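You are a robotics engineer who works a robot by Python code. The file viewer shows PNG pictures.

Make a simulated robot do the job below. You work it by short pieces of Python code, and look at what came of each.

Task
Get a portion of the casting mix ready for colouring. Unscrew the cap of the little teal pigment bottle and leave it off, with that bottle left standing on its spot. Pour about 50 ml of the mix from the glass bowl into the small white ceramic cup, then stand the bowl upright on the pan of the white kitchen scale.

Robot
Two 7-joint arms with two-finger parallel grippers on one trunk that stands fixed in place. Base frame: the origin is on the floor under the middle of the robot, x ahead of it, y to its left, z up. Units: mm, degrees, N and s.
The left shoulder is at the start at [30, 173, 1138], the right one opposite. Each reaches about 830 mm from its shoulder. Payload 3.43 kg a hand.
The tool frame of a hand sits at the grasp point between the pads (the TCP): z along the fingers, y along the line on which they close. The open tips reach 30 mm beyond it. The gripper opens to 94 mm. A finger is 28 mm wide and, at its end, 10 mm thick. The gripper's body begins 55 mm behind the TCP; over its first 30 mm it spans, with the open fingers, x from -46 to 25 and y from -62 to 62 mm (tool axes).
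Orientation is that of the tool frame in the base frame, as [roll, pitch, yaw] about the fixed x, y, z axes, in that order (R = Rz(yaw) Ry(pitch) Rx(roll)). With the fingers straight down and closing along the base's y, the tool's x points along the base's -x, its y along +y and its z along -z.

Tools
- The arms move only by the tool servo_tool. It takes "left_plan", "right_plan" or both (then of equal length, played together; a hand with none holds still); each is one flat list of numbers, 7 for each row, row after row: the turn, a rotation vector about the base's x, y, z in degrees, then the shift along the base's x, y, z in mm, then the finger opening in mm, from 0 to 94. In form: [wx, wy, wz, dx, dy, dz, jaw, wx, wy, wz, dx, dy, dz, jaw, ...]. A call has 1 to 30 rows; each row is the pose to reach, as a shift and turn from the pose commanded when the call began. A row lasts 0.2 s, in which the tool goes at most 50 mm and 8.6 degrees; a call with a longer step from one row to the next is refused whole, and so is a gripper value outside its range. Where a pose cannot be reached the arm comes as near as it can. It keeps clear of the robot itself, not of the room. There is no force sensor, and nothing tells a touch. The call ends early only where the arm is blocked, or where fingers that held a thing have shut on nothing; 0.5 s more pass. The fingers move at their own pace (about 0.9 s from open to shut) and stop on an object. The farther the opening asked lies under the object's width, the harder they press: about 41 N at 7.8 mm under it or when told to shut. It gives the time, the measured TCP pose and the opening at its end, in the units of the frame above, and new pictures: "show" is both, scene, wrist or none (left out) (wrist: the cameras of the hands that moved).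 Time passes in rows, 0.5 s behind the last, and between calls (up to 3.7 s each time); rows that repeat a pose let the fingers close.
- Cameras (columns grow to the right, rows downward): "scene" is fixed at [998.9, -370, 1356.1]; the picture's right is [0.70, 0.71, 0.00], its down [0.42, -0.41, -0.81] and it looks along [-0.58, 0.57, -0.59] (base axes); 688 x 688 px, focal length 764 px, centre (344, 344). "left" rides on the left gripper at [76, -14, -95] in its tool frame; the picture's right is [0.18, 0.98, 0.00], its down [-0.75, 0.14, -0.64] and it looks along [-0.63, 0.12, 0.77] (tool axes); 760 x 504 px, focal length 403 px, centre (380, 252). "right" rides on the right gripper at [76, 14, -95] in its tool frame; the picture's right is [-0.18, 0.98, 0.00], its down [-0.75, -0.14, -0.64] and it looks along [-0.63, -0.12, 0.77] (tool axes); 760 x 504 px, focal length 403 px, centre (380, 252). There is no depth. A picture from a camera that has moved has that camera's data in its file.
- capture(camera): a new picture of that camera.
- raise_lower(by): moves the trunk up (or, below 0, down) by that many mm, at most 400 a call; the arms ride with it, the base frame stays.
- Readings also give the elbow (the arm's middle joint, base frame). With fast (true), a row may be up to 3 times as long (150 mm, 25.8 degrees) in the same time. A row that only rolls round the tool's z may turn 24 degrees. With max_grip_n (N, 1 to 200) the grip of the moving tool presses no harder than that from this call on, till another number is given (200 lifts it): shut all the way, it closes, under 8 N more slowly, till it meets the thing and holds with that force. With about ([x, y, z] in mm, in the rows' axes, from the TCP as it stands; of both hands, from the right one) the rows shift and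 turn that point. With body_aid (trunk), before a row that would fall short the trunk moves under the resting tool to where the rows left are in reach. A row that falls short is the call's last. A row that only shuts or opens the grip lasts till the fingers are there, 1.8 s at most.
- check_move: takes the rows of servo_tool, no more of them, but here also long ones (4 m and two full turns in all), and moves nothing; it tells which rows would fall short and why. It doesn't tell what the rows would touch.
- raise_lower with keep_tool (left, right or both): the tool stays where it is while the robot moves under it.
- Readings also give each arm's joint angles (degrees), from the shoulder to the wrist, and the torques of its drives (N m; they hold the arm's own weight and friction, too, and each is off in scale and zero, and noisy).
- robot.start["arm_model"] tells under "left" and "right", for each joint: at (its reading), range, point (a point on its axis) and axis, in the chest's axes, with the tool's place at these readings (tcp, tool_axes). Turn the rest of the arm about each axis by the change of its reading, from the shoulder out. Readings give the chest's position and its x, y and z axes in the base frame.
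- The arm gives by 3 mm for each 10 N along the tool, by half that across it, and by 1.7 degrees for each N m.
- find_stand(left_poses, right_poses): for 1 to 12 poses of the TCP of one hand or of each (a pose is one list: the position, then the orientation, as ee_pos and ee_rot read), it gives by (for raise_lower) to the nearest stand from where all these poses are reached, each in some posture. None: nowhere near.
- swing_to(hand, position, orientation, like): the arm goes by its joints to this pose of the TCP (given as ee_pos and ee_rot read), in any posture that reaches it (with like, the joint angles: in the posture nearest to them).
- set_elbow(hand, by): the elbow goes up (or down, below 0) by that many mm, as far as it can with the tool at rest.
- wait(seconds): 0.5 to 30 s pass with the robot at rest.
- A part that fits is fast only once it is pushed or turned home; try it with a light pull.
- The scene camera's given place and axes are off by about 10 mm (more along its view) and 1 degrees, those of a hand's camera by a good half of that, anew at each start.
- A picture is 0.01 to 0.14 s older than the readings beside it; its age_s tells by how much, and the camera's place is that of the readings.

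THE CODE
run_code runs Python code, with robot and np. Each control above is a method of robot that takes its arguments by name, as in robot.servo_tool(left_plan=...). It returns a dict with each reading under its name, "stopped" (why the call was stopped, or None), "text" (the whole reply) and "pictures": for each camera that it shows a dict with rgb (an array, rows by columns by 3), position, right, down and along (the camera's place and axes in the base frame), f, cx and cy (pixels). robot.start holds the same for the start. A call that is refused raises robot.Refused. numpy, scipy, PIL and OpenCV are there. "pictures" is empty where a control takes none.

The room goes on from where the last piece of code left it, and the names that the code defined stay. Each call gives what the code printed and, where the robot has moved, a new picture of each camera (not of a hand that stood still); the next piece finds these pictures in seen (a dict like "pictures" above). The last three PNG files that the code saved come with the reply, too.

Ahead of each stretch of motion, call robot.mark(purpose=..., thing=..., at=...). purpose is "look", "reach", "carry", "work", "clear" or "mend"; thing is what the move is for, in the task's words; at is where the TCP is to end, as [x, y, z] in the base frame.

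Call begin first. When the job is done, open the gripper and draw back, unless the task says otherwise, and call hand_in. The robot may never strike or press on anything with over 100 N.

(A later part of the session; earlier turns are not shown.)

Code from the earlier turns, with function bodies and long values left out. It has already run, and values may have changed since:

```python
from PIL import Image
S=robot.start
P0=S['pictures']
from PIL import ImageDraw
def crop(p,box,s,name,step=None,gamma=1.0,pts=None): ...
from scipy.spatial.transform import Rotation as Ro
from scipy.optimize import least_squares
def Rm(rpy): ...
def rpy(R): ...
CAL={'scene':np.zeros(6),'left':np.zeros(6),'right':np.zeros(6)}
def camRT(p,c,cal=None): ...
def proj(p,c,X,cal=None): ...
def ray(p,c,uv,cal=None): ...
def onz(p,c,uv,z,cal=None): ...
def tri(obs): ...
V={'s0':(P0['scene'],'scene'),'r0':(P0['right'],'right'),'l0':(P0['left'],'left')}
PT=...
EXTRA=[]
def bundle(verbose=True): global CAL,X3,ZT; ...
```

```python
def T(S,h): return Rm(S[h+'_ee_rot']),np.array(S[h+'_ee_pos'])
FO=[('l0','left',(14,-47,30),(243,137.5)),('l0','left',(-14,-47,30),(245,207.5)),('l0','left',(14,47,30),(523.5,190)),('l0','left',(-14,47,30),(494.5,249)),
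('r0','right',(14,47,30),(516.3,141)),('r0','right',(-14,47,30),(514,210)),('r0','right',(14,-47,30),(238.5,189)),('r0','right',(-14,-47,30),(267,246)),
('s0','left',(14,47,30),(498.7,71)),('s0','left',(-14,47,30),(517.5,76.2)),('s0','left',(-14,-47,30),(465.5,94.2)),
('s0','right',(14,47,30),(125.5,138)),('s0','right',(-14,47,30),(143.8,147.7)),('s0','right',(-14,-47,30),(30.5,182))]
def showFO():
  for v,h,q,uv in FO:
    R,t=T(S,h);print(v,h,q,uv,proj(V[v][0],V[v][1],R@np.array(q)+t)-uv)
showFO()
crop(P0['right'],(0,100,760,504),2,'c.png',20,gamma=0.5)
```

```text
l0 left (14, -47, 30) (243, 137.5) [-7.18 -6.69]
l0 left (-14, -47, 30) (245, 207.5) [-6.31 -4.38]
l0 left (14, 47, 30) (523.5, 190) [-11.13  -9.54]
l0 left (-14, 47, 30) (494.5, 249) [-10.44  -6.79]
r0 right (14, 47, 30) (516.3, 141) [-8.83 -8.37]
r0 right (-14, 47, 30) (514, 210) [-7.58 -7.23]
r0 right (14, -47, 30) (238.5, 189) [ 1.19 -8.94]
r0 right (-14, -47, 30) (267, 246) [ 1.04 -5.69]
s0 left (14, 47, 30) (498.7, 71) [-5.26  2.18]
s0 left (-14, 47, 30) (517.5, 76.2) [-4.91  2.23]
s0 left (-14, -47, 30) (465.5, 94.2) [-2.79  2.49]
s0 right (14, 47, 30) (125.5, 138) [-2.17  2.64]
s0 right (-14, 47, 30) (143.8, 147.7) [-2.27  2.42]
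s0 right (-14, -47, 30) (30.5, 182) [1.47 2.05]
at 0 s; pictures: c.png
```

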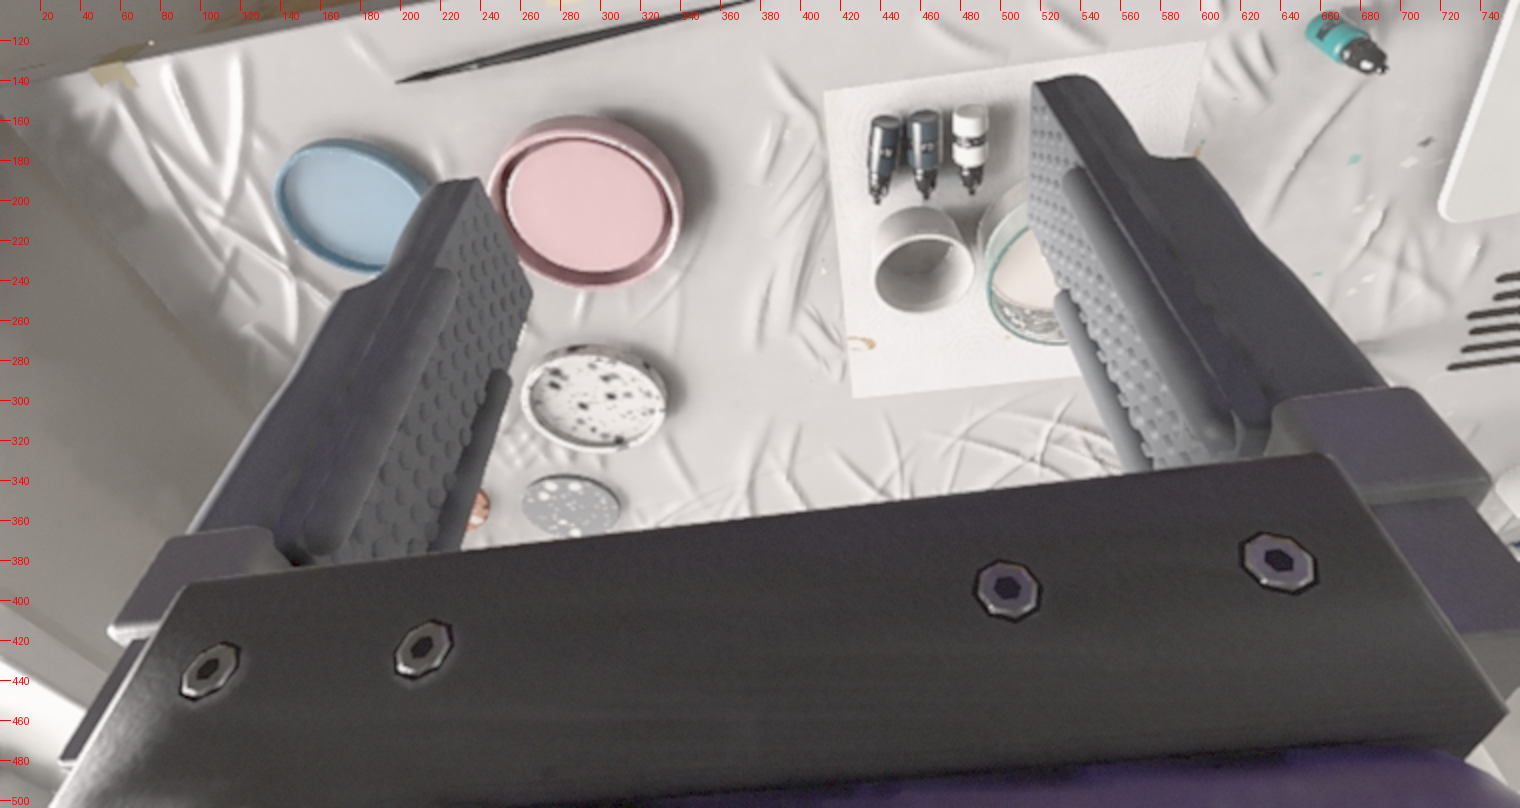

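```python
VS={'s0':S,'l0':S,'r0':S}
SCR=[('l0','left',(-1,0),(108.5,383)),('l0','left',(-1,1),(251.5,399)),('l0','left',(1,1),(555.5,433)),('l0','left',(1,0),(666.5,445.3)),
('r0','right',(1,0),(639.5,380)),('r0','right',(1,1),(503.7,393.8)),('r0','right',(-1,1),(211,423.5)),('r0','right',(-1,0),(104,434))]
G=np.array([14,0,30,25,48,25,-62.])
def bundle(verbose=True):
    global CAL,ZT,X3,G
    names=list(PT);N0=26
    x0=np.concatenate([CAL['scene'],CAL['left'],CAL['right'],[ZT],G]+[tri([(V[v][0],V[v][1],uv) for v,uv in PT[n][1].items()])[0] for n in names])
    def fo(g,cal):
        r=[]
        for v,h,q,uv in FO:
            R,t=T(VS[v],h);q=np.array([np.sign(q[0])*g[0],q[1]+np.sign(q[1])*g[1],g[2]])
            r.append((proj(V[v][0],V[v][1],R@q+t,cal)-uv)/(1.0 if v[0]=='s' else 1.5))
        for v,h,(sg,i),uv in SCR:
            R,t=T(VS[v],h);q=np.array([g[3],sg*g[4+i],g[6]])
            r.append((proj(V[v][0],V[v][1],R@q+t,cal)-uv)/1.0)
        return np.array(r)
    def f(x):
        cal={'scene':x[:6],'left':x[6:12],'right':x[12:18]};g=x[19:N0]
        r=[x[:6]/np.array([6,6,10,.6,.6,.6]),x[6:12]/np.array([3.5,3.5,5,.35,.35,.35]),x[12:18]/np.array([3.5,3.5,5,.35,.35,.35])]
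        r.append((g-np.array([14,0,30,25,48,25,-62.]))/np.array([1,2,.7,5,10,10,10]))
        r.append(fo(g,cal).ravel())
        for i,n in enumerate(names):
            X=x[N0+3*i:N0+3+3*i]
            if PT[n][0]: r.append([(X[2]-x[18])/0.7])
            for v,uv in PT[n][1].items(): r.append((proj(V[v][0],V[v][1],X,cal)-uv)/(0.6 if v[1:]=='0' or v[0]=='s' else 1.2))
        return np.concatenate(r)
    s=least_squares(f,x0,loss='soft_l1',f_scale=2);x=s.x
    CAL={'scene':x[:6],'left':x[6:12],'right':x[12:18]};ZT=x[18];G=x[19:N0]
    X3={n:x[N0+3*i:N0+3+3*i] for i,n in enumerate(names)}
    sd=np.sqrt(np.diag(np.linalg.inv(s.jac.T@s.jac)))
    print(CAL,'ZT',ZT,'G',G,'\nsd',sd[:N0])
    if verbose:
        print(fo(G,CAL).T)
        for i,n in enumerate(names): print(n,X3[n],sd[N0+3*i:N0+3+3*i],{v:np.round(proj(V[v][0],V[v][1],X3[n])-uv,1).tolist() for v,uv in PT[n][1].items()})
bundle()
```

```text
{'scene': array([-5.21,  4.4 , 14.6 , -0.38, -0.42, -0.34]), 'left': array([-1.85, -1.33,  2.08,  0.18, -0.04, -0.82]), 'right': array([-1.39, -1.45, -0.39, -0.21,  0.2 ,  0.27])} ZT 759.7042822179545 G [ 13.6    0.89  29.83  24.47  39.49  21.64 -63.85] 
sd [2.08 1.75 1.81 0.12 0.14 0.1  0.37 0.62 0.92 0.15 0.15 0.09 0.29 0.62 0.93 0.15 0.09 0.09 1.27 0.22 0.29 0.69 0.9  0.74 0.41 0.94]
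[[-0.03 -0.26  0.26  0.26 -0.1  -0.07  0.3  -0.11 -0.25 -0.29  0.48  0.24 -0.31  0.25 -0.02 -0.32  0.17  0.1   0.02 -0.31  0.15  0.09]
 [ 0.91  0.68  0.07  0.21 -0.54 -0.97 -0.75  0.25  0.07 -0.06  0.56  0.18 -0.32 -0.01  0.4   0.09 -0.43 -0.53 -0.11 -0.03  0.06  0.48]]
dcross [695.39 276.33 759.68] [1.06 1.08 1.34] {'s0': [-0.0, 0.1], 'r0': [0.1, -0.1], 'l0': [-0.1, 0.1]}
wcross [709.44 269.73 759.65] [1.07 1.09 1.35] {'s0': [-0.0, -0.1], 'r0': [-0.0, -0.0], 'l0': [0.0, 0.1]}
teal1 [700.28 233.2  759.68] [1.07 1.04 1.34] {'s0': [-0.0, 0.1], 'r0': [0.2, 0.1], 'l0': [-0.1, -0.1]}
teal2 [798.84 233.2  759.66] [1.19 1.2  1.4 ] {'s0': [-0.0, -0.0], 'r0': [-0.0, -0.0], 'l0': [0.0, 0.1]}
white2 [810.49 271.87 759.68] [1.19 1.26 1.41] {'s0': [-0.0, -0.1], 'r0': [-0.2, 0.2], 'l0': [0.2, -0.1]}
pc1 [596.83 122.8  759.73] [0.98 0.83 1.27] {'s0': [-0.1, 0.2], 'r0': [0.2, -0.1], 'l0': [-0.1, 0.1]}
pc2 [ 585.81 -107.09  759.47] [1.18 0.74 1.36] {'s0': [-0.3, -0.1], 'r0': [0.3, 0.3]}
tape2 [495.85  74.23 760.26] [1.01 0.82 1.36] {'s0': [0.5, 0.3], 'r0': [-0.2, -0.4]}
tape3 [496.87 381.2  759.74] [0.98 0.92 1.33] {'s0': [0.3, 0.0], 'l0': [-0.1, -0.2]}
tape1 [ 495.65 -246.81  759.59] [1.23 0.87 1.35] {'s0': [-0.1, -0.1], 'r0': [0.0, 0.1]}
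tape4 [496.71 666.66 759.83] [1.26 1.85 1.43] {'s0': [0.1, 0.2], 'l0': [0.0, -0.1]}
corner [490.61 779.53 759.39] [1.45 2.39 1.45] {'s0': [-0.2, -0.5], 'l0': [-0.1, 0.1]}
orange [819.65   7.56 759.85] [1.37 1.02 1.43] {'s0': [0.1, 0.0], 'r0': [-0.1, -0.2]}
orange2 [508.86 576.82 759.67] [1.14 1.48 1.4 ] {'s0': [-0.1, 0.0], 'l0': [0.0, 0.1]}
T [557.91 309.65 778.74] [0.95 0.88 1.36] {'s0': [0.1, -0.0], 'l0': [-0.0, -0.1]}
dot [626.35 415.8  777.56] [1.03 1.15 1.47] {'s0': [0.1, -0.0], 'l0': [-0.0, -0.1]}
dispA [568.54 335.5  778.42] [0.97 0.92 1.38] {'s0': [-0.3, 0.1], 'l0': [0.1, 0.2]}
dispB [565.4  394.85 777.84] [0.99 1.01 1.44] {'s0': [0.2, -0.1], 'l0': [-0.1, -0.1]}
tip [600.4  189.1  821.22] [0.88 0.81 1.16] {'s0': [-0.1, -0.3], 'r0': [-0.2, 0.7], 'l0': [0.3, -0.5]}
at 0 s; pictures: none, as the robot has not moved
```

```python
def circ(c,r,z,n=120):
    a=np.linspace(0,2*np.pi,n,endpoint=False);return np.stack([c[0]+r*np.cos(a),c[1]+r*np.sin(a),np.full(n,z)],-1)
def fitcirc(obs,x0,fix={}):
    def f(x):
        r=[]
        for p,c,uvs in obs:
            q=onz(p,c,np.array(uvs,float),x[2]); r.append(np.hypot(q[:,0]-x[0],q[:,1]-x[1])-x[3])
        for k,v in fix.items(): r.append([(x[k]-v)*100])
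        return np.concatenate(r)
    s=least_squares(f,x0,loss='soft_l1',f_scale=1); return s.x,np.std(s.fun)
def tealpx(p,box):
    a=p['rgb'].astype(int)[box[1]:box[3],box[0]:box[2]]
    m=(a[...,1]-a[...,0]>28)&(a[...,1]<150)
    y,x=np.nonzero(m);return np.stack([x+box[0]+.5,y+box[1]+.5],-1)
obs=[(P0['scene'],'scene',tealpx(P0['scene'],(388,448,530,556))),(P0['left'],'left',tealpx(P0['left'],(0,170,115,266)))]
print([len(o[2]) for o in obs])
bowl,e=fitcirc(obs,[700,50,820,58]);print(bowl,e)
cs=np.array([(86,720),(130,630),(200,590),(280,577),(370,598),(450,660),(492,750),(470,830),(400,893),(300,917),(200,893),(120,820)])/5+(320,420)
cr=np.array([(128,838),(150,790),(190,765),(230,759),(275,772),(305,820),(285,865),(245,892),(200,899),(150,882)])/3.5+(400,0)
cup,e=fitcirc([(P0['scene'],'scene',cs),(P0['right'],'right',cr)],[700,-50,810,34]);print(cup,e)
pts=np.concatenate([circ(bowl,bowl[3],bowl[2]),circ(cup,cup[3],cup[2]),circ(bowl,bowl[3]-5,785),circ(bowl,bowl[3]-8,760),circ(cup,cup[3]-4,760)])
crop(P0['scene'],(320,420,550,650),5,'a.png',10,pts=proj(P0['scene'],'scene',pts),gamma=2)
crop(P0['left'],(0,140,160,280),7,'b.png',10,pts=proj(P0['left'],'left',pts))
crop(P0['right'],(420,170,560,290),8,'c.png',10,pts=proj(P0['right'],'right',pts))
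```

```text
[923, 47]
[718.35  37.59 819.38  57.76] 0.9035641370428542
[710.8  -59.25 801.17  34.41] 0.6359283560037077
at 0 s; pictures: a.png, b.png, c.png
```

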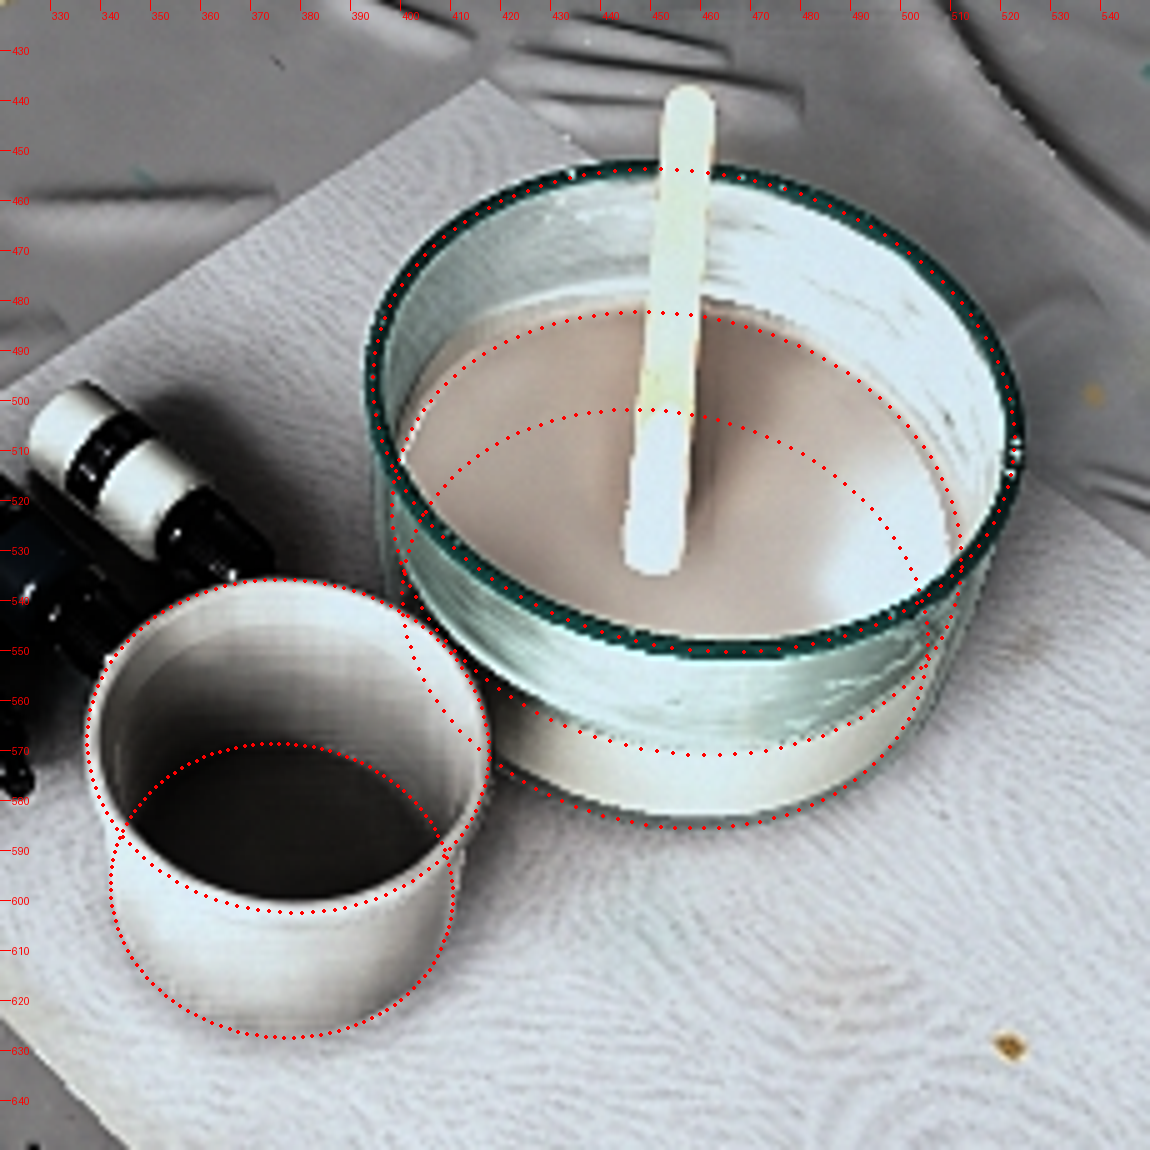

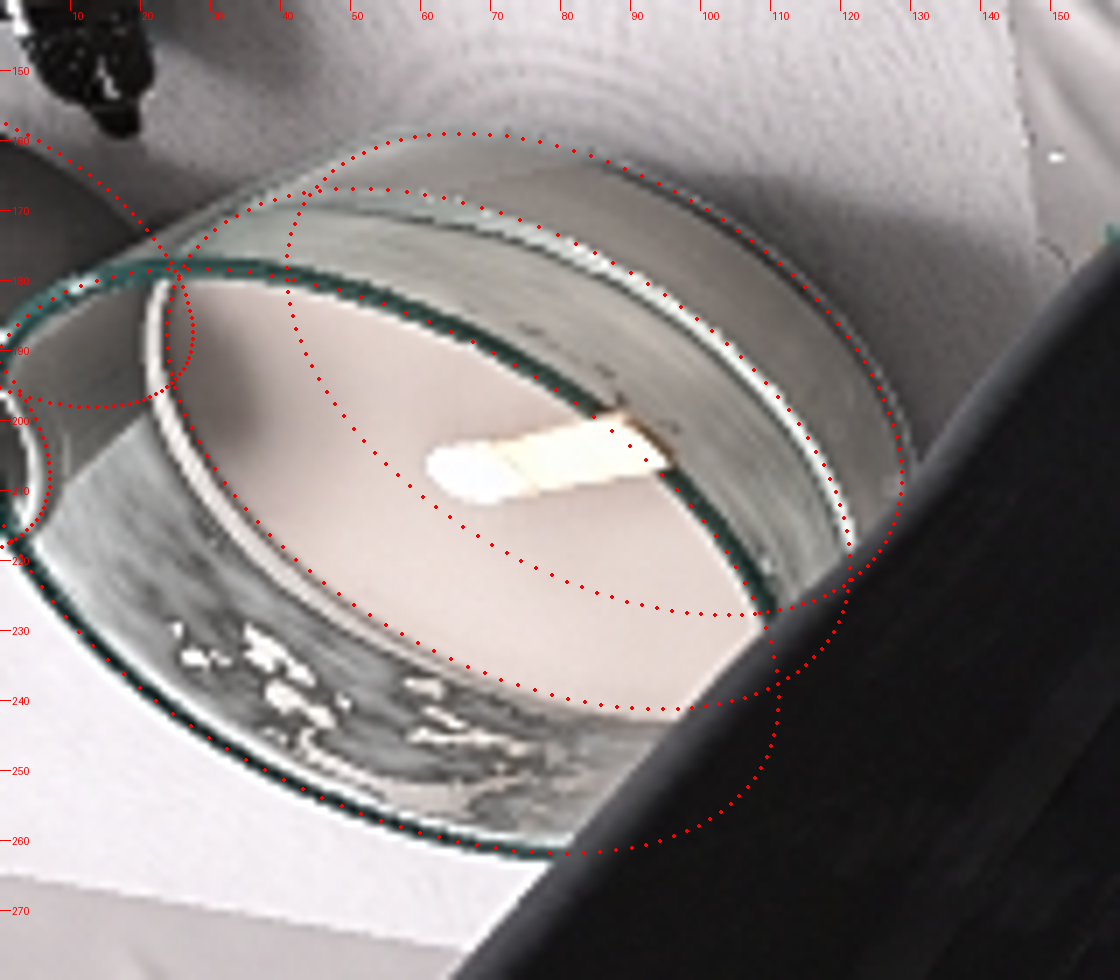

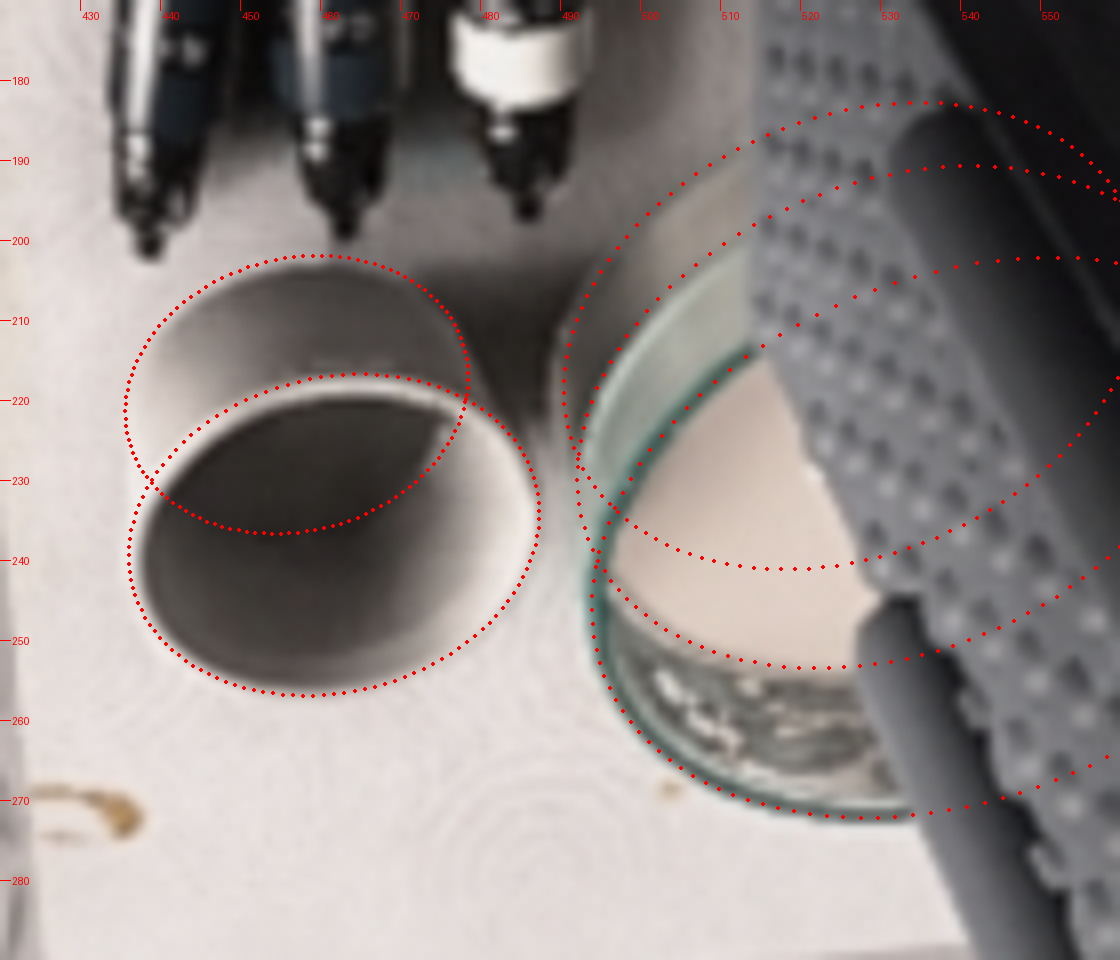

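```python
AM=S['arm_model']
def fk(h,q,chest=(-0.6,-1.3,1138.0),full=False):
    m=AM[h];R=np.eye(3);t=np.zeros(3);P=[]
    for i in range(7):
        a=np.array(m['axis'][i]);a/=np.linalg.norm(a);p=np.array(m['point'][i])
        P.append(R@p+t+chest)
        Ri=Ro.from_rotvec(a*np.radians(q[i]-m['at'][i])).as_matrix()
        t=R@(p-Ri@p)+t;R=R@Ri
    out=(R@np.array(m['tool_axes']).T,R@np.array(m['tcp'])+t+chest)
    return out+(np.array(P),) if full else out
def ik(h,R,t,q0,cz=1138.0,w=0.02,marg=3):
    rg=np.array(AM[h]['range'])
    q0=np.clip(q0,rg[:,0]+marg+.1,rg[:,1]-marg-.1)
    def f(q):
        R1,t1=fk(h,q,(-0.6,-1.3,cz));return np.concatenate([t1-t,3*np.degrees(Ro.from_matrix(R1@R.T).as_rotvec()),w*(q-q0)])
    s=least_squares(f,q0,bounds=(rg[:,0]+marg,rg[:,1]-marg));return s.x,np.linalg.norm(s.fun[:6])
sc=P0['scene']
print('stick entry',onz(sc,'scene',(450.7,533),788),onz(P0['left'],'left',(63,208),788))
print('stick top',tri([(sc,'scene',(457.8,437.5)),(P0['left'],'left',(93,203))]))
print('stick rim',onz(sc,'scene',(457,454),821)-np.r_[bowl[:2],0])
for uv in [(470,342),(540,293),(686,360),(625,417)]: print('scale',onz(sc,'scene',uv,778))
for uv in [(286,93),(450,114),(410,271),(287,257)]: print('scale',onz(P0['left'],'left',uv,778))
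for uv in [(443,160),(439,201),(462,157),(463,198),(485,155),(486,196)]: print('lying',onz(P0['right'],'right',uv,771))
bt=np.array([600.4,189.1])
prof=[(10,760),(10,794),(8.3,797),(8.3,801),(7.5,811),(2.7,817),(2.7,821)]
pts=np.concatenate([circ(bt,r,z,24) for r,z in prof])
crop(sc,(435,360,485,420),18,'a.png',10,pts=proj(sc,'scene',pts),gamma=.6)
crop(P0['right'],(645,95,705,145),18,'b.png',10,pts=proj(P0['right'],'right',pts),gamma=.6)
crop(sc,(270,485,390,590),9,'c.png',10,gamma=.5)
```

```text
stick entry [723.78  24.46 788.  ] [720.45  26.29 788.  ]
stick top (array([672.63,  92.35, 828.63]), [array([ 0.4, -0. ]), array([-0.3, -0.3])])
stick rim [-36.53  42.68 821.  ]
scale [541.44 283.45 778.  ]
scale [536.5  442.95 778.  ]
scale [746.83 443.56 778.  ]
scale [748.68 296.15 778.  ]
scale [535.94 279.7  778.  ]
scale [524.07 446.09 778.  ]
scale [744.26 458.29 778.  ]
scale [752.95 291.1  778.  ]
lying [606.96 -71.68 771.  ]
lying [666.56 -82.21 771.  ]
lying [607.31 -48.1  771.  ]
lying [667.89 -50.17 771.  ]
lying [609.96 -19.91 771.  ]
lying [670.54 -19.81 771.  ]
at 0 s; pictures: a.png, b.png, c.png
```

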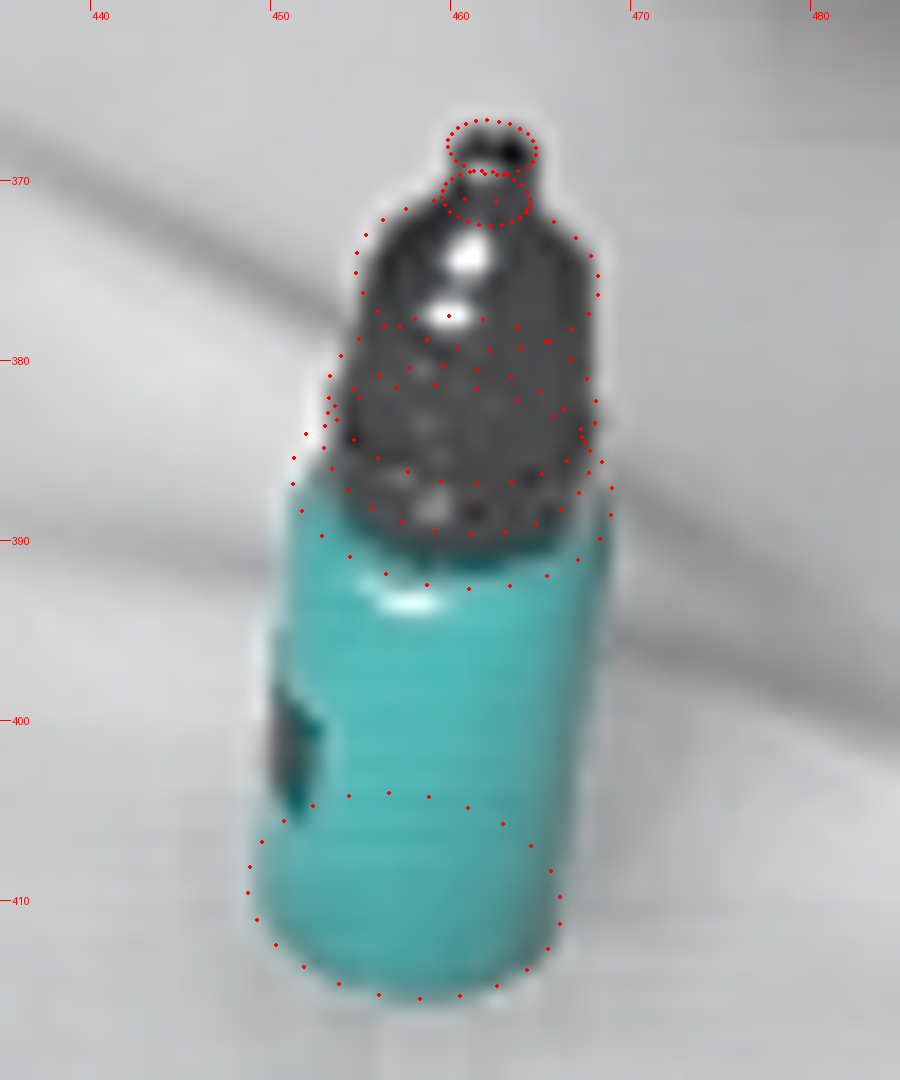

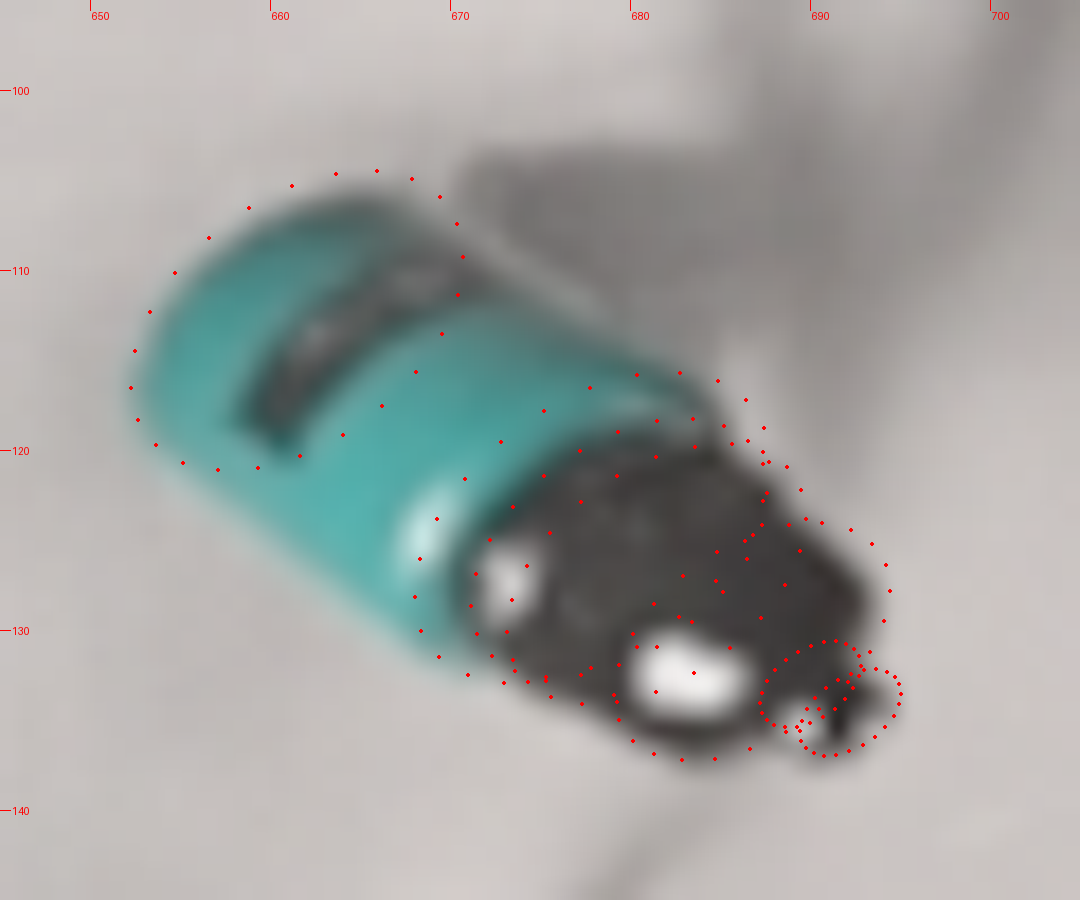

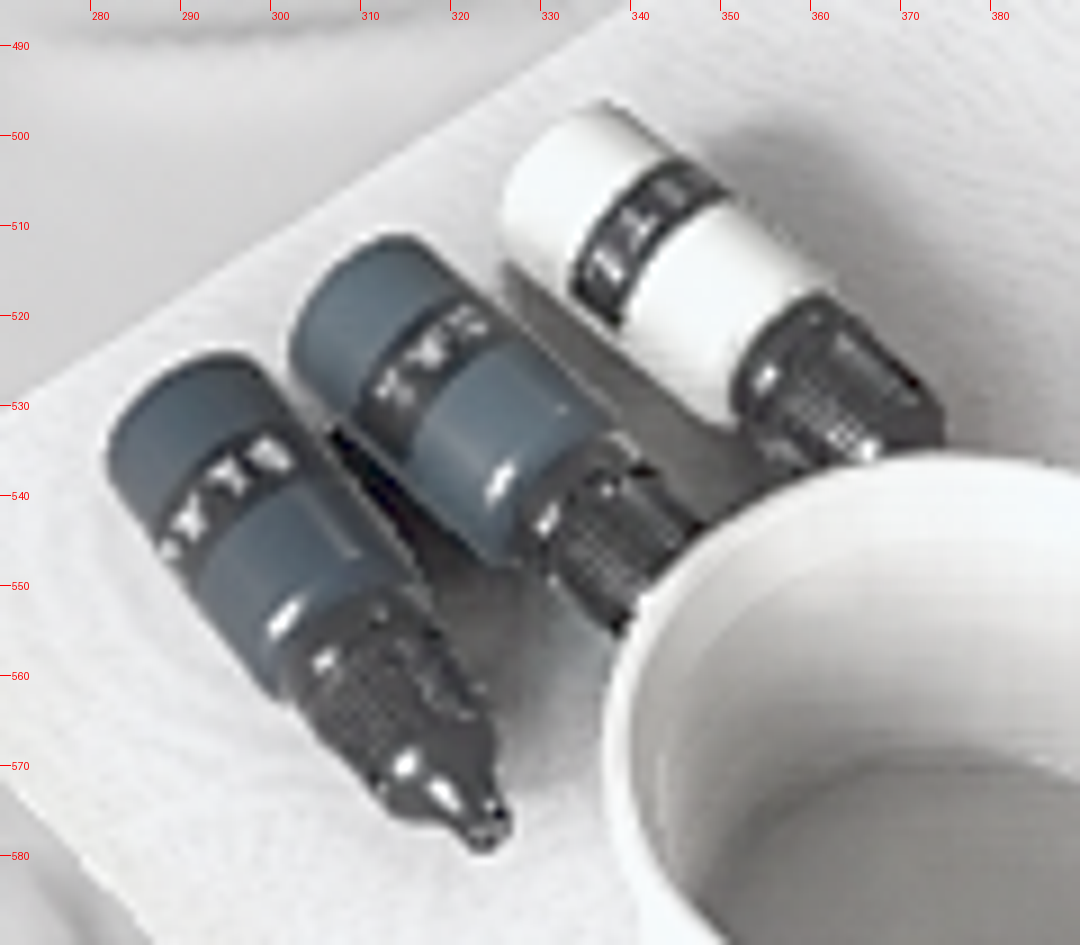

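```python
def Rz(a): return Ro.from_euler('z',a,degrees=True).as_matrix()
def Rax(ax,a): ax=np.array(ax,float);return Ro.from_rotvec(ax/np.linalg.norm(ax)*np.radians(a)).as_matrix()
def Rside(az,tilt):
    a,t=np.radians([az,tilt]);z=np.array([np.cos(a)*np.cos(t),np.sin(a)*np.cos(t),-np.sin(t)])
    x=np.array([np.cos(a)*np.sin(t),np.sin(a)*np.sin(t),np.cos(t)]);return np.array([x,np.cross(z,x),z]).T
def Rdown(camaz): return Rside(camaz,90)
qr=np.array(S['right_joint angles']);ql=np.array(S['left_joint angles'])
for az in [30,45,60,75,90]:
    R=Rside(az,24);tip=np.r_[bt,774.5]+4*np.r_[R[:2,2]/np.linalg.norm(R[:2,2]),0];t=tip-30*R[:,2]
    R0,t0=T(S,'right');rv=Ro.from_matrix(R@R0.T).as_rotvec();q=qr.copy()
    for s in np.linspace(0,1,15)[1:]:
        q,e=ik('right',Ro.from_rotvec(rv*s).as_matrix()@R0,t0+(t-t0)*s,q)
    print(az,q,round(e,1),fk('right',q,full=True)[2][[3,5]].ravel())
    print(robot.check_move(right_plan=[*np.degrees(rv),*(t-t0),50])['text'])
for caz in [15,100,180,270,345]:
    q,e=ik('left',Rdown(caz),np.r_[bt,834],np.r_[ql[:6],caz-180]);print(caz,q,e)
```

```text
30 [ 17.48 115.    56.73  73.99  -9.55 -41.3   89.3 ] 0.0 [ 309.22 -175.53  973.92  417.93   83.76  870.07]
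every row is in reach
45 [ 23.35 115.    60.85  71.78  -1.03 -20.45  69.36] 0.0 [ 303.3  -202.    966.37  451.42   40.12  870.09]
every row is in reach
60 [ 17.84 106.57  50.16  62.49  38.34   2.92  38.88] 0.0 [ 325.77 -198.47 1008.3   495.05    6.64  870.07]
every row is in reach
75 [  3.35 102.22  24.88  42.61  42.36  33.58  55.58] 0.0 [ 338.07 -143.45 1043.3   545.85  -14.41  870.07]
every row is in reach
90 [ -3.52 112.34  17.72  13.06  34.54  57.13  67.96] 16.9 [ 313.62  -95.4  1003.26  576.23  -22.13  878.76]
right hand would fall short: row 1 (row 1: the arm is stretched; short by 50.0 mm and 11.0 degrees; the last pose is in reach with the trunk moved by -100.0 mm; with body_aid the robot looks for a place from which the rows are in reach)
15 [   3.69   71.55   -2.84   56.57  -22.05   52.37 -155.91] 0.012709089861232566
100 [  3.69  71.56  -2.84  56.57 -22.04  52.37 -70.91] 0.012712976834876422
180 [  3.69  71.55  -2.84  56.58 -22.05  52.37   9.09] 0.012707720173610321
270 [  3.69  71.55  -2.84  56.58 -22.05  52.37  99.09] 0.012702372271014362
345 [ -0.35  72.04 -11.66  56.58 -11.49  51.17 169.  ] 0.014929884897926888
at 0 s; pictures: scene
```

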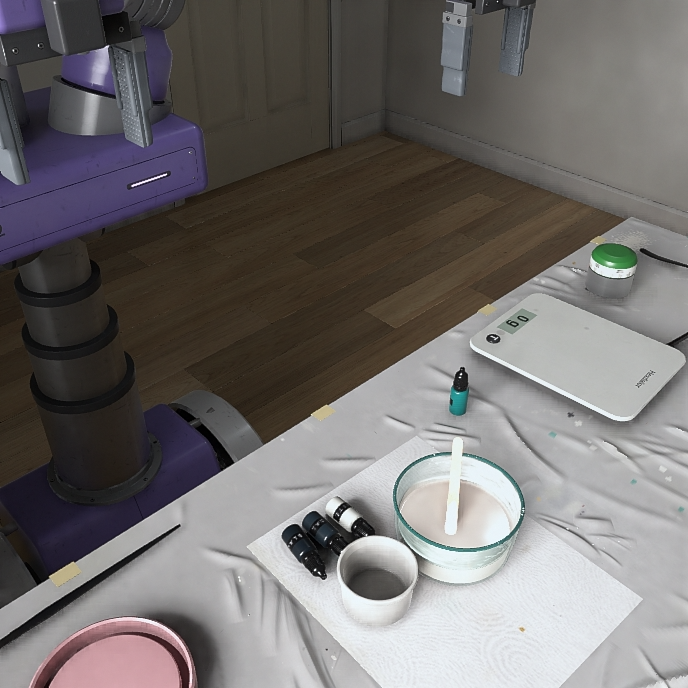

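```python
CUR=S
def ease(n,a=0.25):
    # trapezoid speed profile
    u=(np.arange(n*20)+.5)/(n*20);v=np.minimum(1,np.minimum(u,1-u)/a);s=np.cumsum(v);return (s/s[-1])[19::20]
def slerp(R0,R1,s): return Ro.from_rotvec(Ro.from_matrix(R1@R0.T).as_rotvec()*s).as_matrix()@R0
def bez(P,s):
    P=[np.array(p,float) for p in P]
    while len(P)>1: P=[a+(b-a)*s for a,b in zip(P[:-1],P[1:])]
    return P[0]
def rows(poses,base):
    R0,t0=base;out=[];pr=base;mx=[0,0]
    for R,t,j in poses:
        out+=[*np.degrees(Ro.from_matrix(R@R0.T).as_rotvec()),*(t-t0),j]
        mx=[max(mx[0],np.degrees(Ro.from_matrix(R@pr[0].T).magnitude())),max(mx[1],np.linalg.norm(t-pr[1]))];pr=(R,t)
    print('rows',len(poses),'max step',np.round(mx,1))
    return [float(x) for x in out]
def go(**k):
    global CUR
    r=robot.servo_tool(**k);CUR=r;print(r['text']);return r
AZ,TI=70,24
RH=Rside(AZ,TI);hd=np.array([np.cos(np.radians(AZ)),np.sin(np.radians(AZ)),0])
tH=np.r_[bt,775]+4*hd-30*RH[:,2]
preH=tH-40*hd+[0,0,22]
R0,t0=T(S,'right');L0,l0=T(S,'left')
ss=ease(26,0.2)
pr=[(slerp(R0,RH,min(1,s*1.08)),bez([t0,preH-70*hd+[0,0,110],preH],s),94-44*s) for s in ss]
pl=[(Rz(-172*s)@L0,bez([l0,np.r_[bt,1060],np.r_[bt,915]],s),94-50*s) for s in ss]
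a,b=rows(pl,(L0,l0)),rows(pr,(R0,t0))
c=robot.check_move(left_plan=a,right_plan=b)['text'];print(c)
if c.startswith('every row'):
    robot.mark(purpose='reach',thing='teal pigment bottle',at=tH.tolist())
    r=go(left_plan=a,right_plan=b)
```

```text
rows 26 max step [ 8.3 19.1]
rows 26 max step [ 6.4 27.1]
every row is in reach
time_s: 5.8
left_ee_pos: [599.4, 189.2, 914.4]
left_ee_rot: [180.0, 0.2, 8.1]
left_finger_gap: 44.8
left_joint angles: [13.9, 64.4, 24.6, 60.8, -47.4, 65.4, -150.9]
left_joint torques: [-6.22, -18.59, 3.9, -3.91, -0.03, 0.01, 0.1]
left_elbow: [326.8, 266.0, 1221.4]
right_ee_pos: [579.3, 129.9, 810.2]
right_ee_rot: [179.9, -65.7, 70.0]
right_finger_gap: 50.0
right_joint angles: [14.9, 93.2, 32.9, 66.4, 46.8, 19.3, 42.8]
right_joint torques: [-6.32, -22.76, 7.83, -1.4, 0.15, 0.62, 0.01]
right_elbow: [343.7, -217.4, 1071.2]
left joints allow a turn about the tool's z of: [20.0, -360.0]
right joints allow a turn about the tool's z of: [140.0, -290.0]
trunk travel left (down, up): [-255.0, 155.0]
chest position: [-0.6, -1.3, 1138.0]
chest axes: [[1.0, 0.0, 0.0], [0.0, 1.0, 0.0], [0.0, 0.0, 1.0]]
at 6 s; pictures: scene, right, left
```

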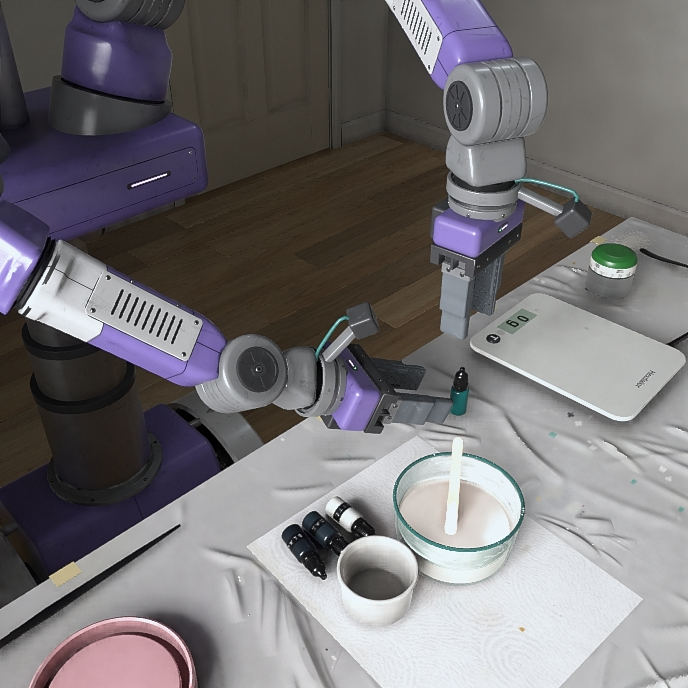

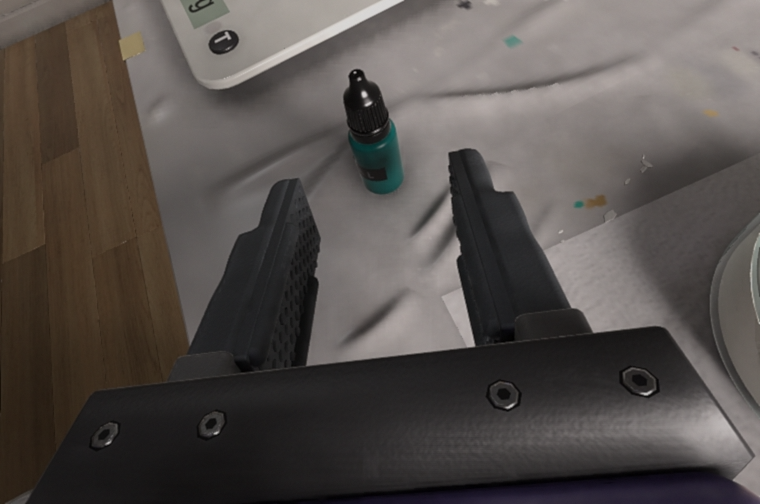

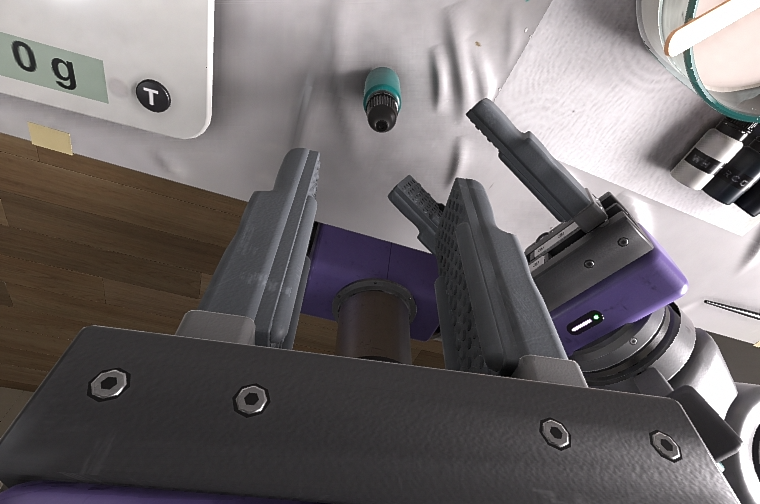

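```python
P1=dict(seen);S1=CUR
V['r1']=(P1['right'],'right');V['l1']=(P1['left'],'left');V['s1']=(P1['scene'],'scene')
for k in ['r1','l1','s1']: VS[k]=S1
pts=np.concatenate([circ(bt,r,z,24) for r,z in prof]+[np.array(list(X3.values()))])
for v in ['r1','l1']:
    print(v,{n:np.round(proj(*V[v],X3[n]),1).tolist() for n in ['dcross','wcross','teal1','pc1','tape3','T','dispA','tip']})
crop(P1['right'],(100,0,540,310),3,'a.png',20,pts=proj(*V['r1'],pts),gamma=.7)
crop(P1['left'],(20,20,540,200),3,'b.png',20,pts=proj(*V['l1'],pts),gamma=.7)
crop(P1['right'],(330,60,420,200),8,'c.png',10,gamma=.5)
```

```text
r1 {'dcross': [469.2, 3.8], 'wcross': [496.1, -0.4], 'teal1': [517.8, 40.7], 'pc1': [450.2, 295.4], 'tape3': [136.3, 46.4], 'T': [228.9, 42.5], 'dispA': [234.5, 11.6], 'tip': [363.9, 76.2]}
l1 {'dcross': [265.4, -217.0], 'wcross': [288.1, -260.4], 'teal1': [370.2, -182.6], 'pc1': [484.5, 126.7], 'tape3': [56.2, 138.9], 'T': [159.5, 96.3], 'dispA': [108.2, 60.5], 'tip': [388.6, 127.1]}
at 6 s; pictures: a.png, b.png, c.png
```

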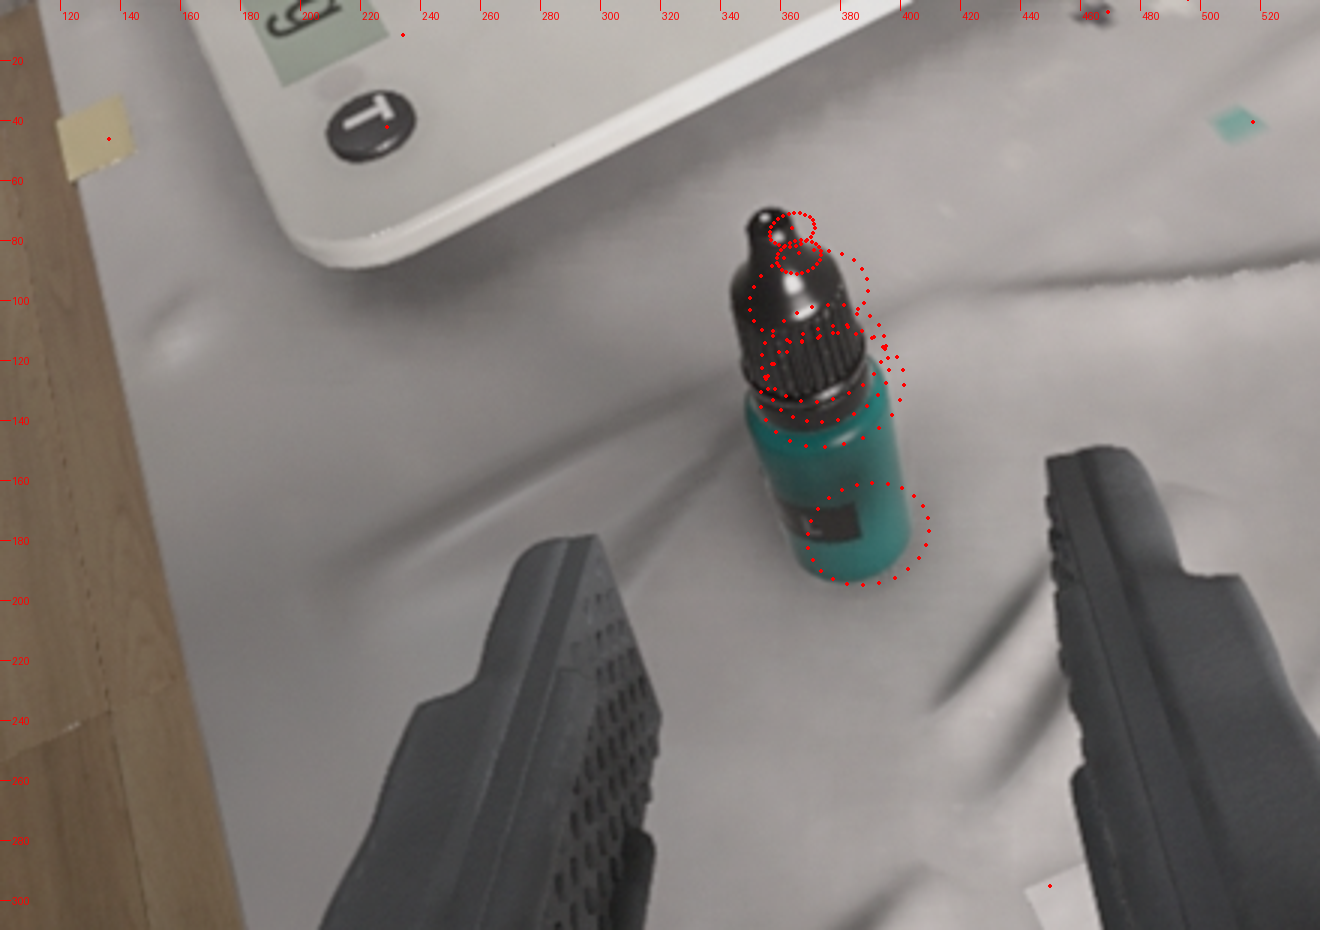

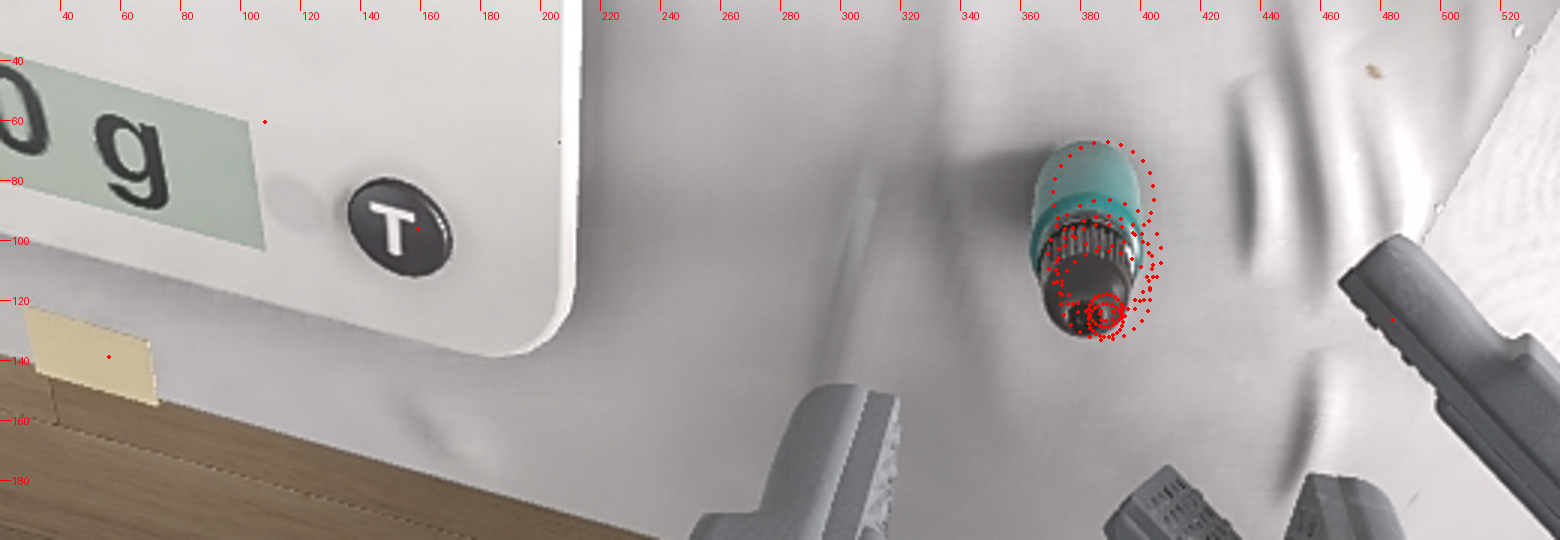

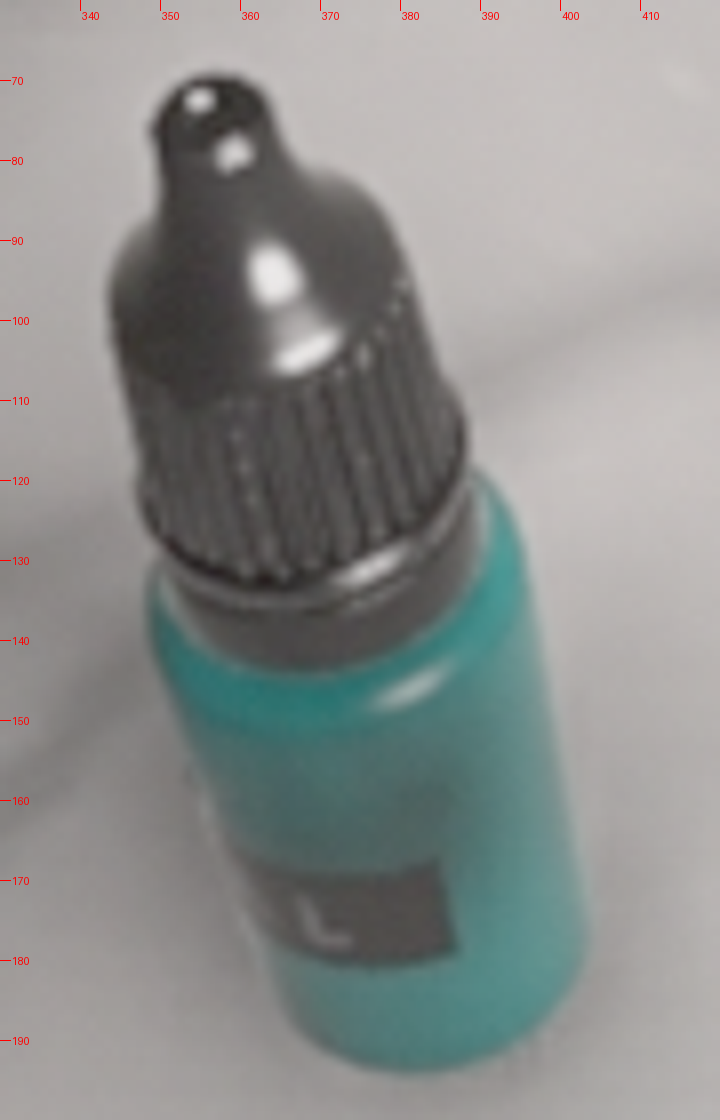

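```python
def add(n,v,uv): PT[n][1][v]=uv
add('dcross','r1',(464.7,4.7));add('teal1','r1',(513,41.3));add('pc1','r1',(442,296.3));add('tape3','r1',(132,46.3));add('T','r1',(223.7,41.6));add('dispA','r1',(229.7,11.3));add('tip','r1',(356.3,75))
add('tape3','l1',(50.7,138.5));add('T','l1',(153,95.7));add('dispA','l1',(102.7,60.3));add('tip','l1',(382,126.5))
FO+=[('r1','right',(14,25,30),(448.7,152.7)),('r1','right',(14,-25,30),(299,178)),('r1','right',(-14,-25,30),(320.7,238.3)),
('l1','left',(14,-22.4,30),(319.3,152)),('l1','left',(14,22.4,30),(455.7,177.7)),
('l1','right',(14,25,30),(466,113.7)),('l1','right',(14,-25,30),(410,174.7))]
bundle()
print(tri([(*V['r1'],(356.3,75)),(*V['l1'],(382,126.5))]))
crop(P1['scene'],(280,280,500,460),6,'a.png',10)
crop(P1['scene'],(410,130,610,350),5,'b.png',10)
```

```text
{'scene': array([-9.07,  2.25, 18.34, -0.48, -0.14, -0.43]), 'left': array([-2.15, -1.31,  3.8 ,  0.27,  0.11, -0.66]), 'right': array([-1.42, -1.37,  1.16,  0.04,  0.41,  0.33])} ZT 759.3830794411317 G [ 13.42   0.53  30.23  23.41  39.51  21.65 -62.45] 
sd [1.97 1.33 1.31 0.09 0.13 0.07 0.3  0.43 0.65 0.08 0.08 0.09 0.25 0.44 0.67 0.09 0.05 0.08 0.55 0.19 0.25 0.44 0.81 0.7  0.39 0.69]
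[[-0.62 -0.79  0.04  0.18 -1.22 -1.09 -0.77 -1.23  0.15 -0.03  1.2  -0.4  -0.95 -0.32  1.84  3.46  2.98  5.73  4.58  1.45 -6.84 -0.56 -0.37  0.22 -0.1  -0.65
  -0.3   0.28 -0.24]
 [ 0.6   0.37 -0.55 -0.43 -0.23 -0.86 -0.34  0.59  0.21  0.12  0.58  0.21 -0.23 -0.01 -1.34 -0.82 -1.05  1.82  0.89  0.85  6.97  1.06  0.28 -1.34 -1.87 -0.63
  -0.19  0.83  1.63]]
dcross [694.07 278.11 759.38] [0.52 0.63 0.64] {'s0': [-0.1, 0.1], 'r0': [-0.1, 0.1], 'l0': [0.0, 0.1], 'r1': [-0.4, -0.2]}
wcross [707.99 271.59 759.37] [0.6  0.66 0.71] {'s0': [-0.1, -0.1], 'r0': [-0.1, 0.1], 'l0': [0.1, 0.0]}
teal1 [698.92 235.   759.36] [0.53 0.58 0.64] {'s0': [0.0, 0.2], 'r0': [0.1, 0.3], 'l0': [-0.1, -0.1], 'r1': [-0.5, -0.1]}
teal2 [797.1  235.14 759.24] [0.67 0.75 0.73] {'s0': [-0.2, -0.0], 'r0': [-0.0, 0.1], 'l0': [0.1, 0.2]}
white2 [808.83 273.78 759.31] [0.67 0.81 0.74] {'s0': [-0.2, -0.1], 'r0': [-0.2, 0.3], 'l0': [0.3, 0.1]}
pc1 [595.23 124.93 759.15] [0.45 0.43 0.68] {'s0': [-0.1, 0.1], 'r0': [0.4, -0.4], 'l0': [-0.5, -0.6], 'r1': [1.5, -1.2]}
pc2 [ 584.23 -105.14  759.19] [0.78 0.56 0.76] {'s0': [-0.2, -0.1], 'r0': [0.1, 0.2]}
tape2 [494.82  76.04 759.87] [0.61 0.62 0.79] {'s0': [0.5, 0.3], 'r0': [-0.3, -0.4]}
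tape3 [496.66 382.5  759.6 ] [0.53 0.54 0.64] {'s0': [0.3, 0.0], 'l0': [-0.1, -0.3], 'r1': [0.9, 0.1], 'l1': [-0.3, 0.5]}
tape1 [ 494.51 -244.42  759.36] [0.81 0.66 0.77] {'s0': [0.1, -0.0], 'r0': [-0.2, -0.0]}
tape4 [497.05 668.01 759.59] [0.96 1.19 0.83] {'s0': [0.0, 0.3], 'l0': [0.1, -0.0]}
corner [491.11 781.27 759.12] [1.13 1.51 0.85] {'s0': [-0.2, -0.3], 'l0': [-0.0, 0.2]}
orange [817.36   9.41 759.36] [0.9  0.77 0.79] {'s0': [0.1, -0.1], 'r0': [-0.2, -0.1]}
orange2 [509.03 578.01 759.46] [0.83 0.98 0.81] {'s0': [-0.2, 0.2], 'l0': [0.1, 0.1]}
T [557.26 311.3  778.89] [0.43 0.49 0.66] {'s0': [0.3, -0.3], 'l0': [0.1, -0.1], 'r1': [0.8, 0.1], 'l1': [0.3, 0.7]}
dot [625.7  416.87 777.74] [0.7  0.81 1.  ] {'s0': [-0.0, 0.0], 'l0': [0.0, 0.0]}
dispA [567.87 336.7  778.52] [0.43 0.52 0.67] {'s0': [-0.3, -0.0], 'l0': [-0.0, 0.1], 'r1': [0.7, 0.1], 'l1': [-0.6, 0.3]}
dispB [564.96 395.98 777.95] [0.66 0.72 1.02] {'s0': [0.2, -0.1], 'l0': [-0.1, -0.1]}
tip [599.17 191.17 820.73] [0.33 0.37 0.5 ] {'s0': [0.3, -0.3], 'r0': [0.3, 0.4], 'l0': [0.4, -0.8], 'r1': [0.7, 0.2], 'l1': [0.8, 0.6]}
(array([599.14, 191.62, 820.49]), [array([0.3, 0. ]), array([-0.1,  0.1])])
at 6 s; pictures: a.png, b.png
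```

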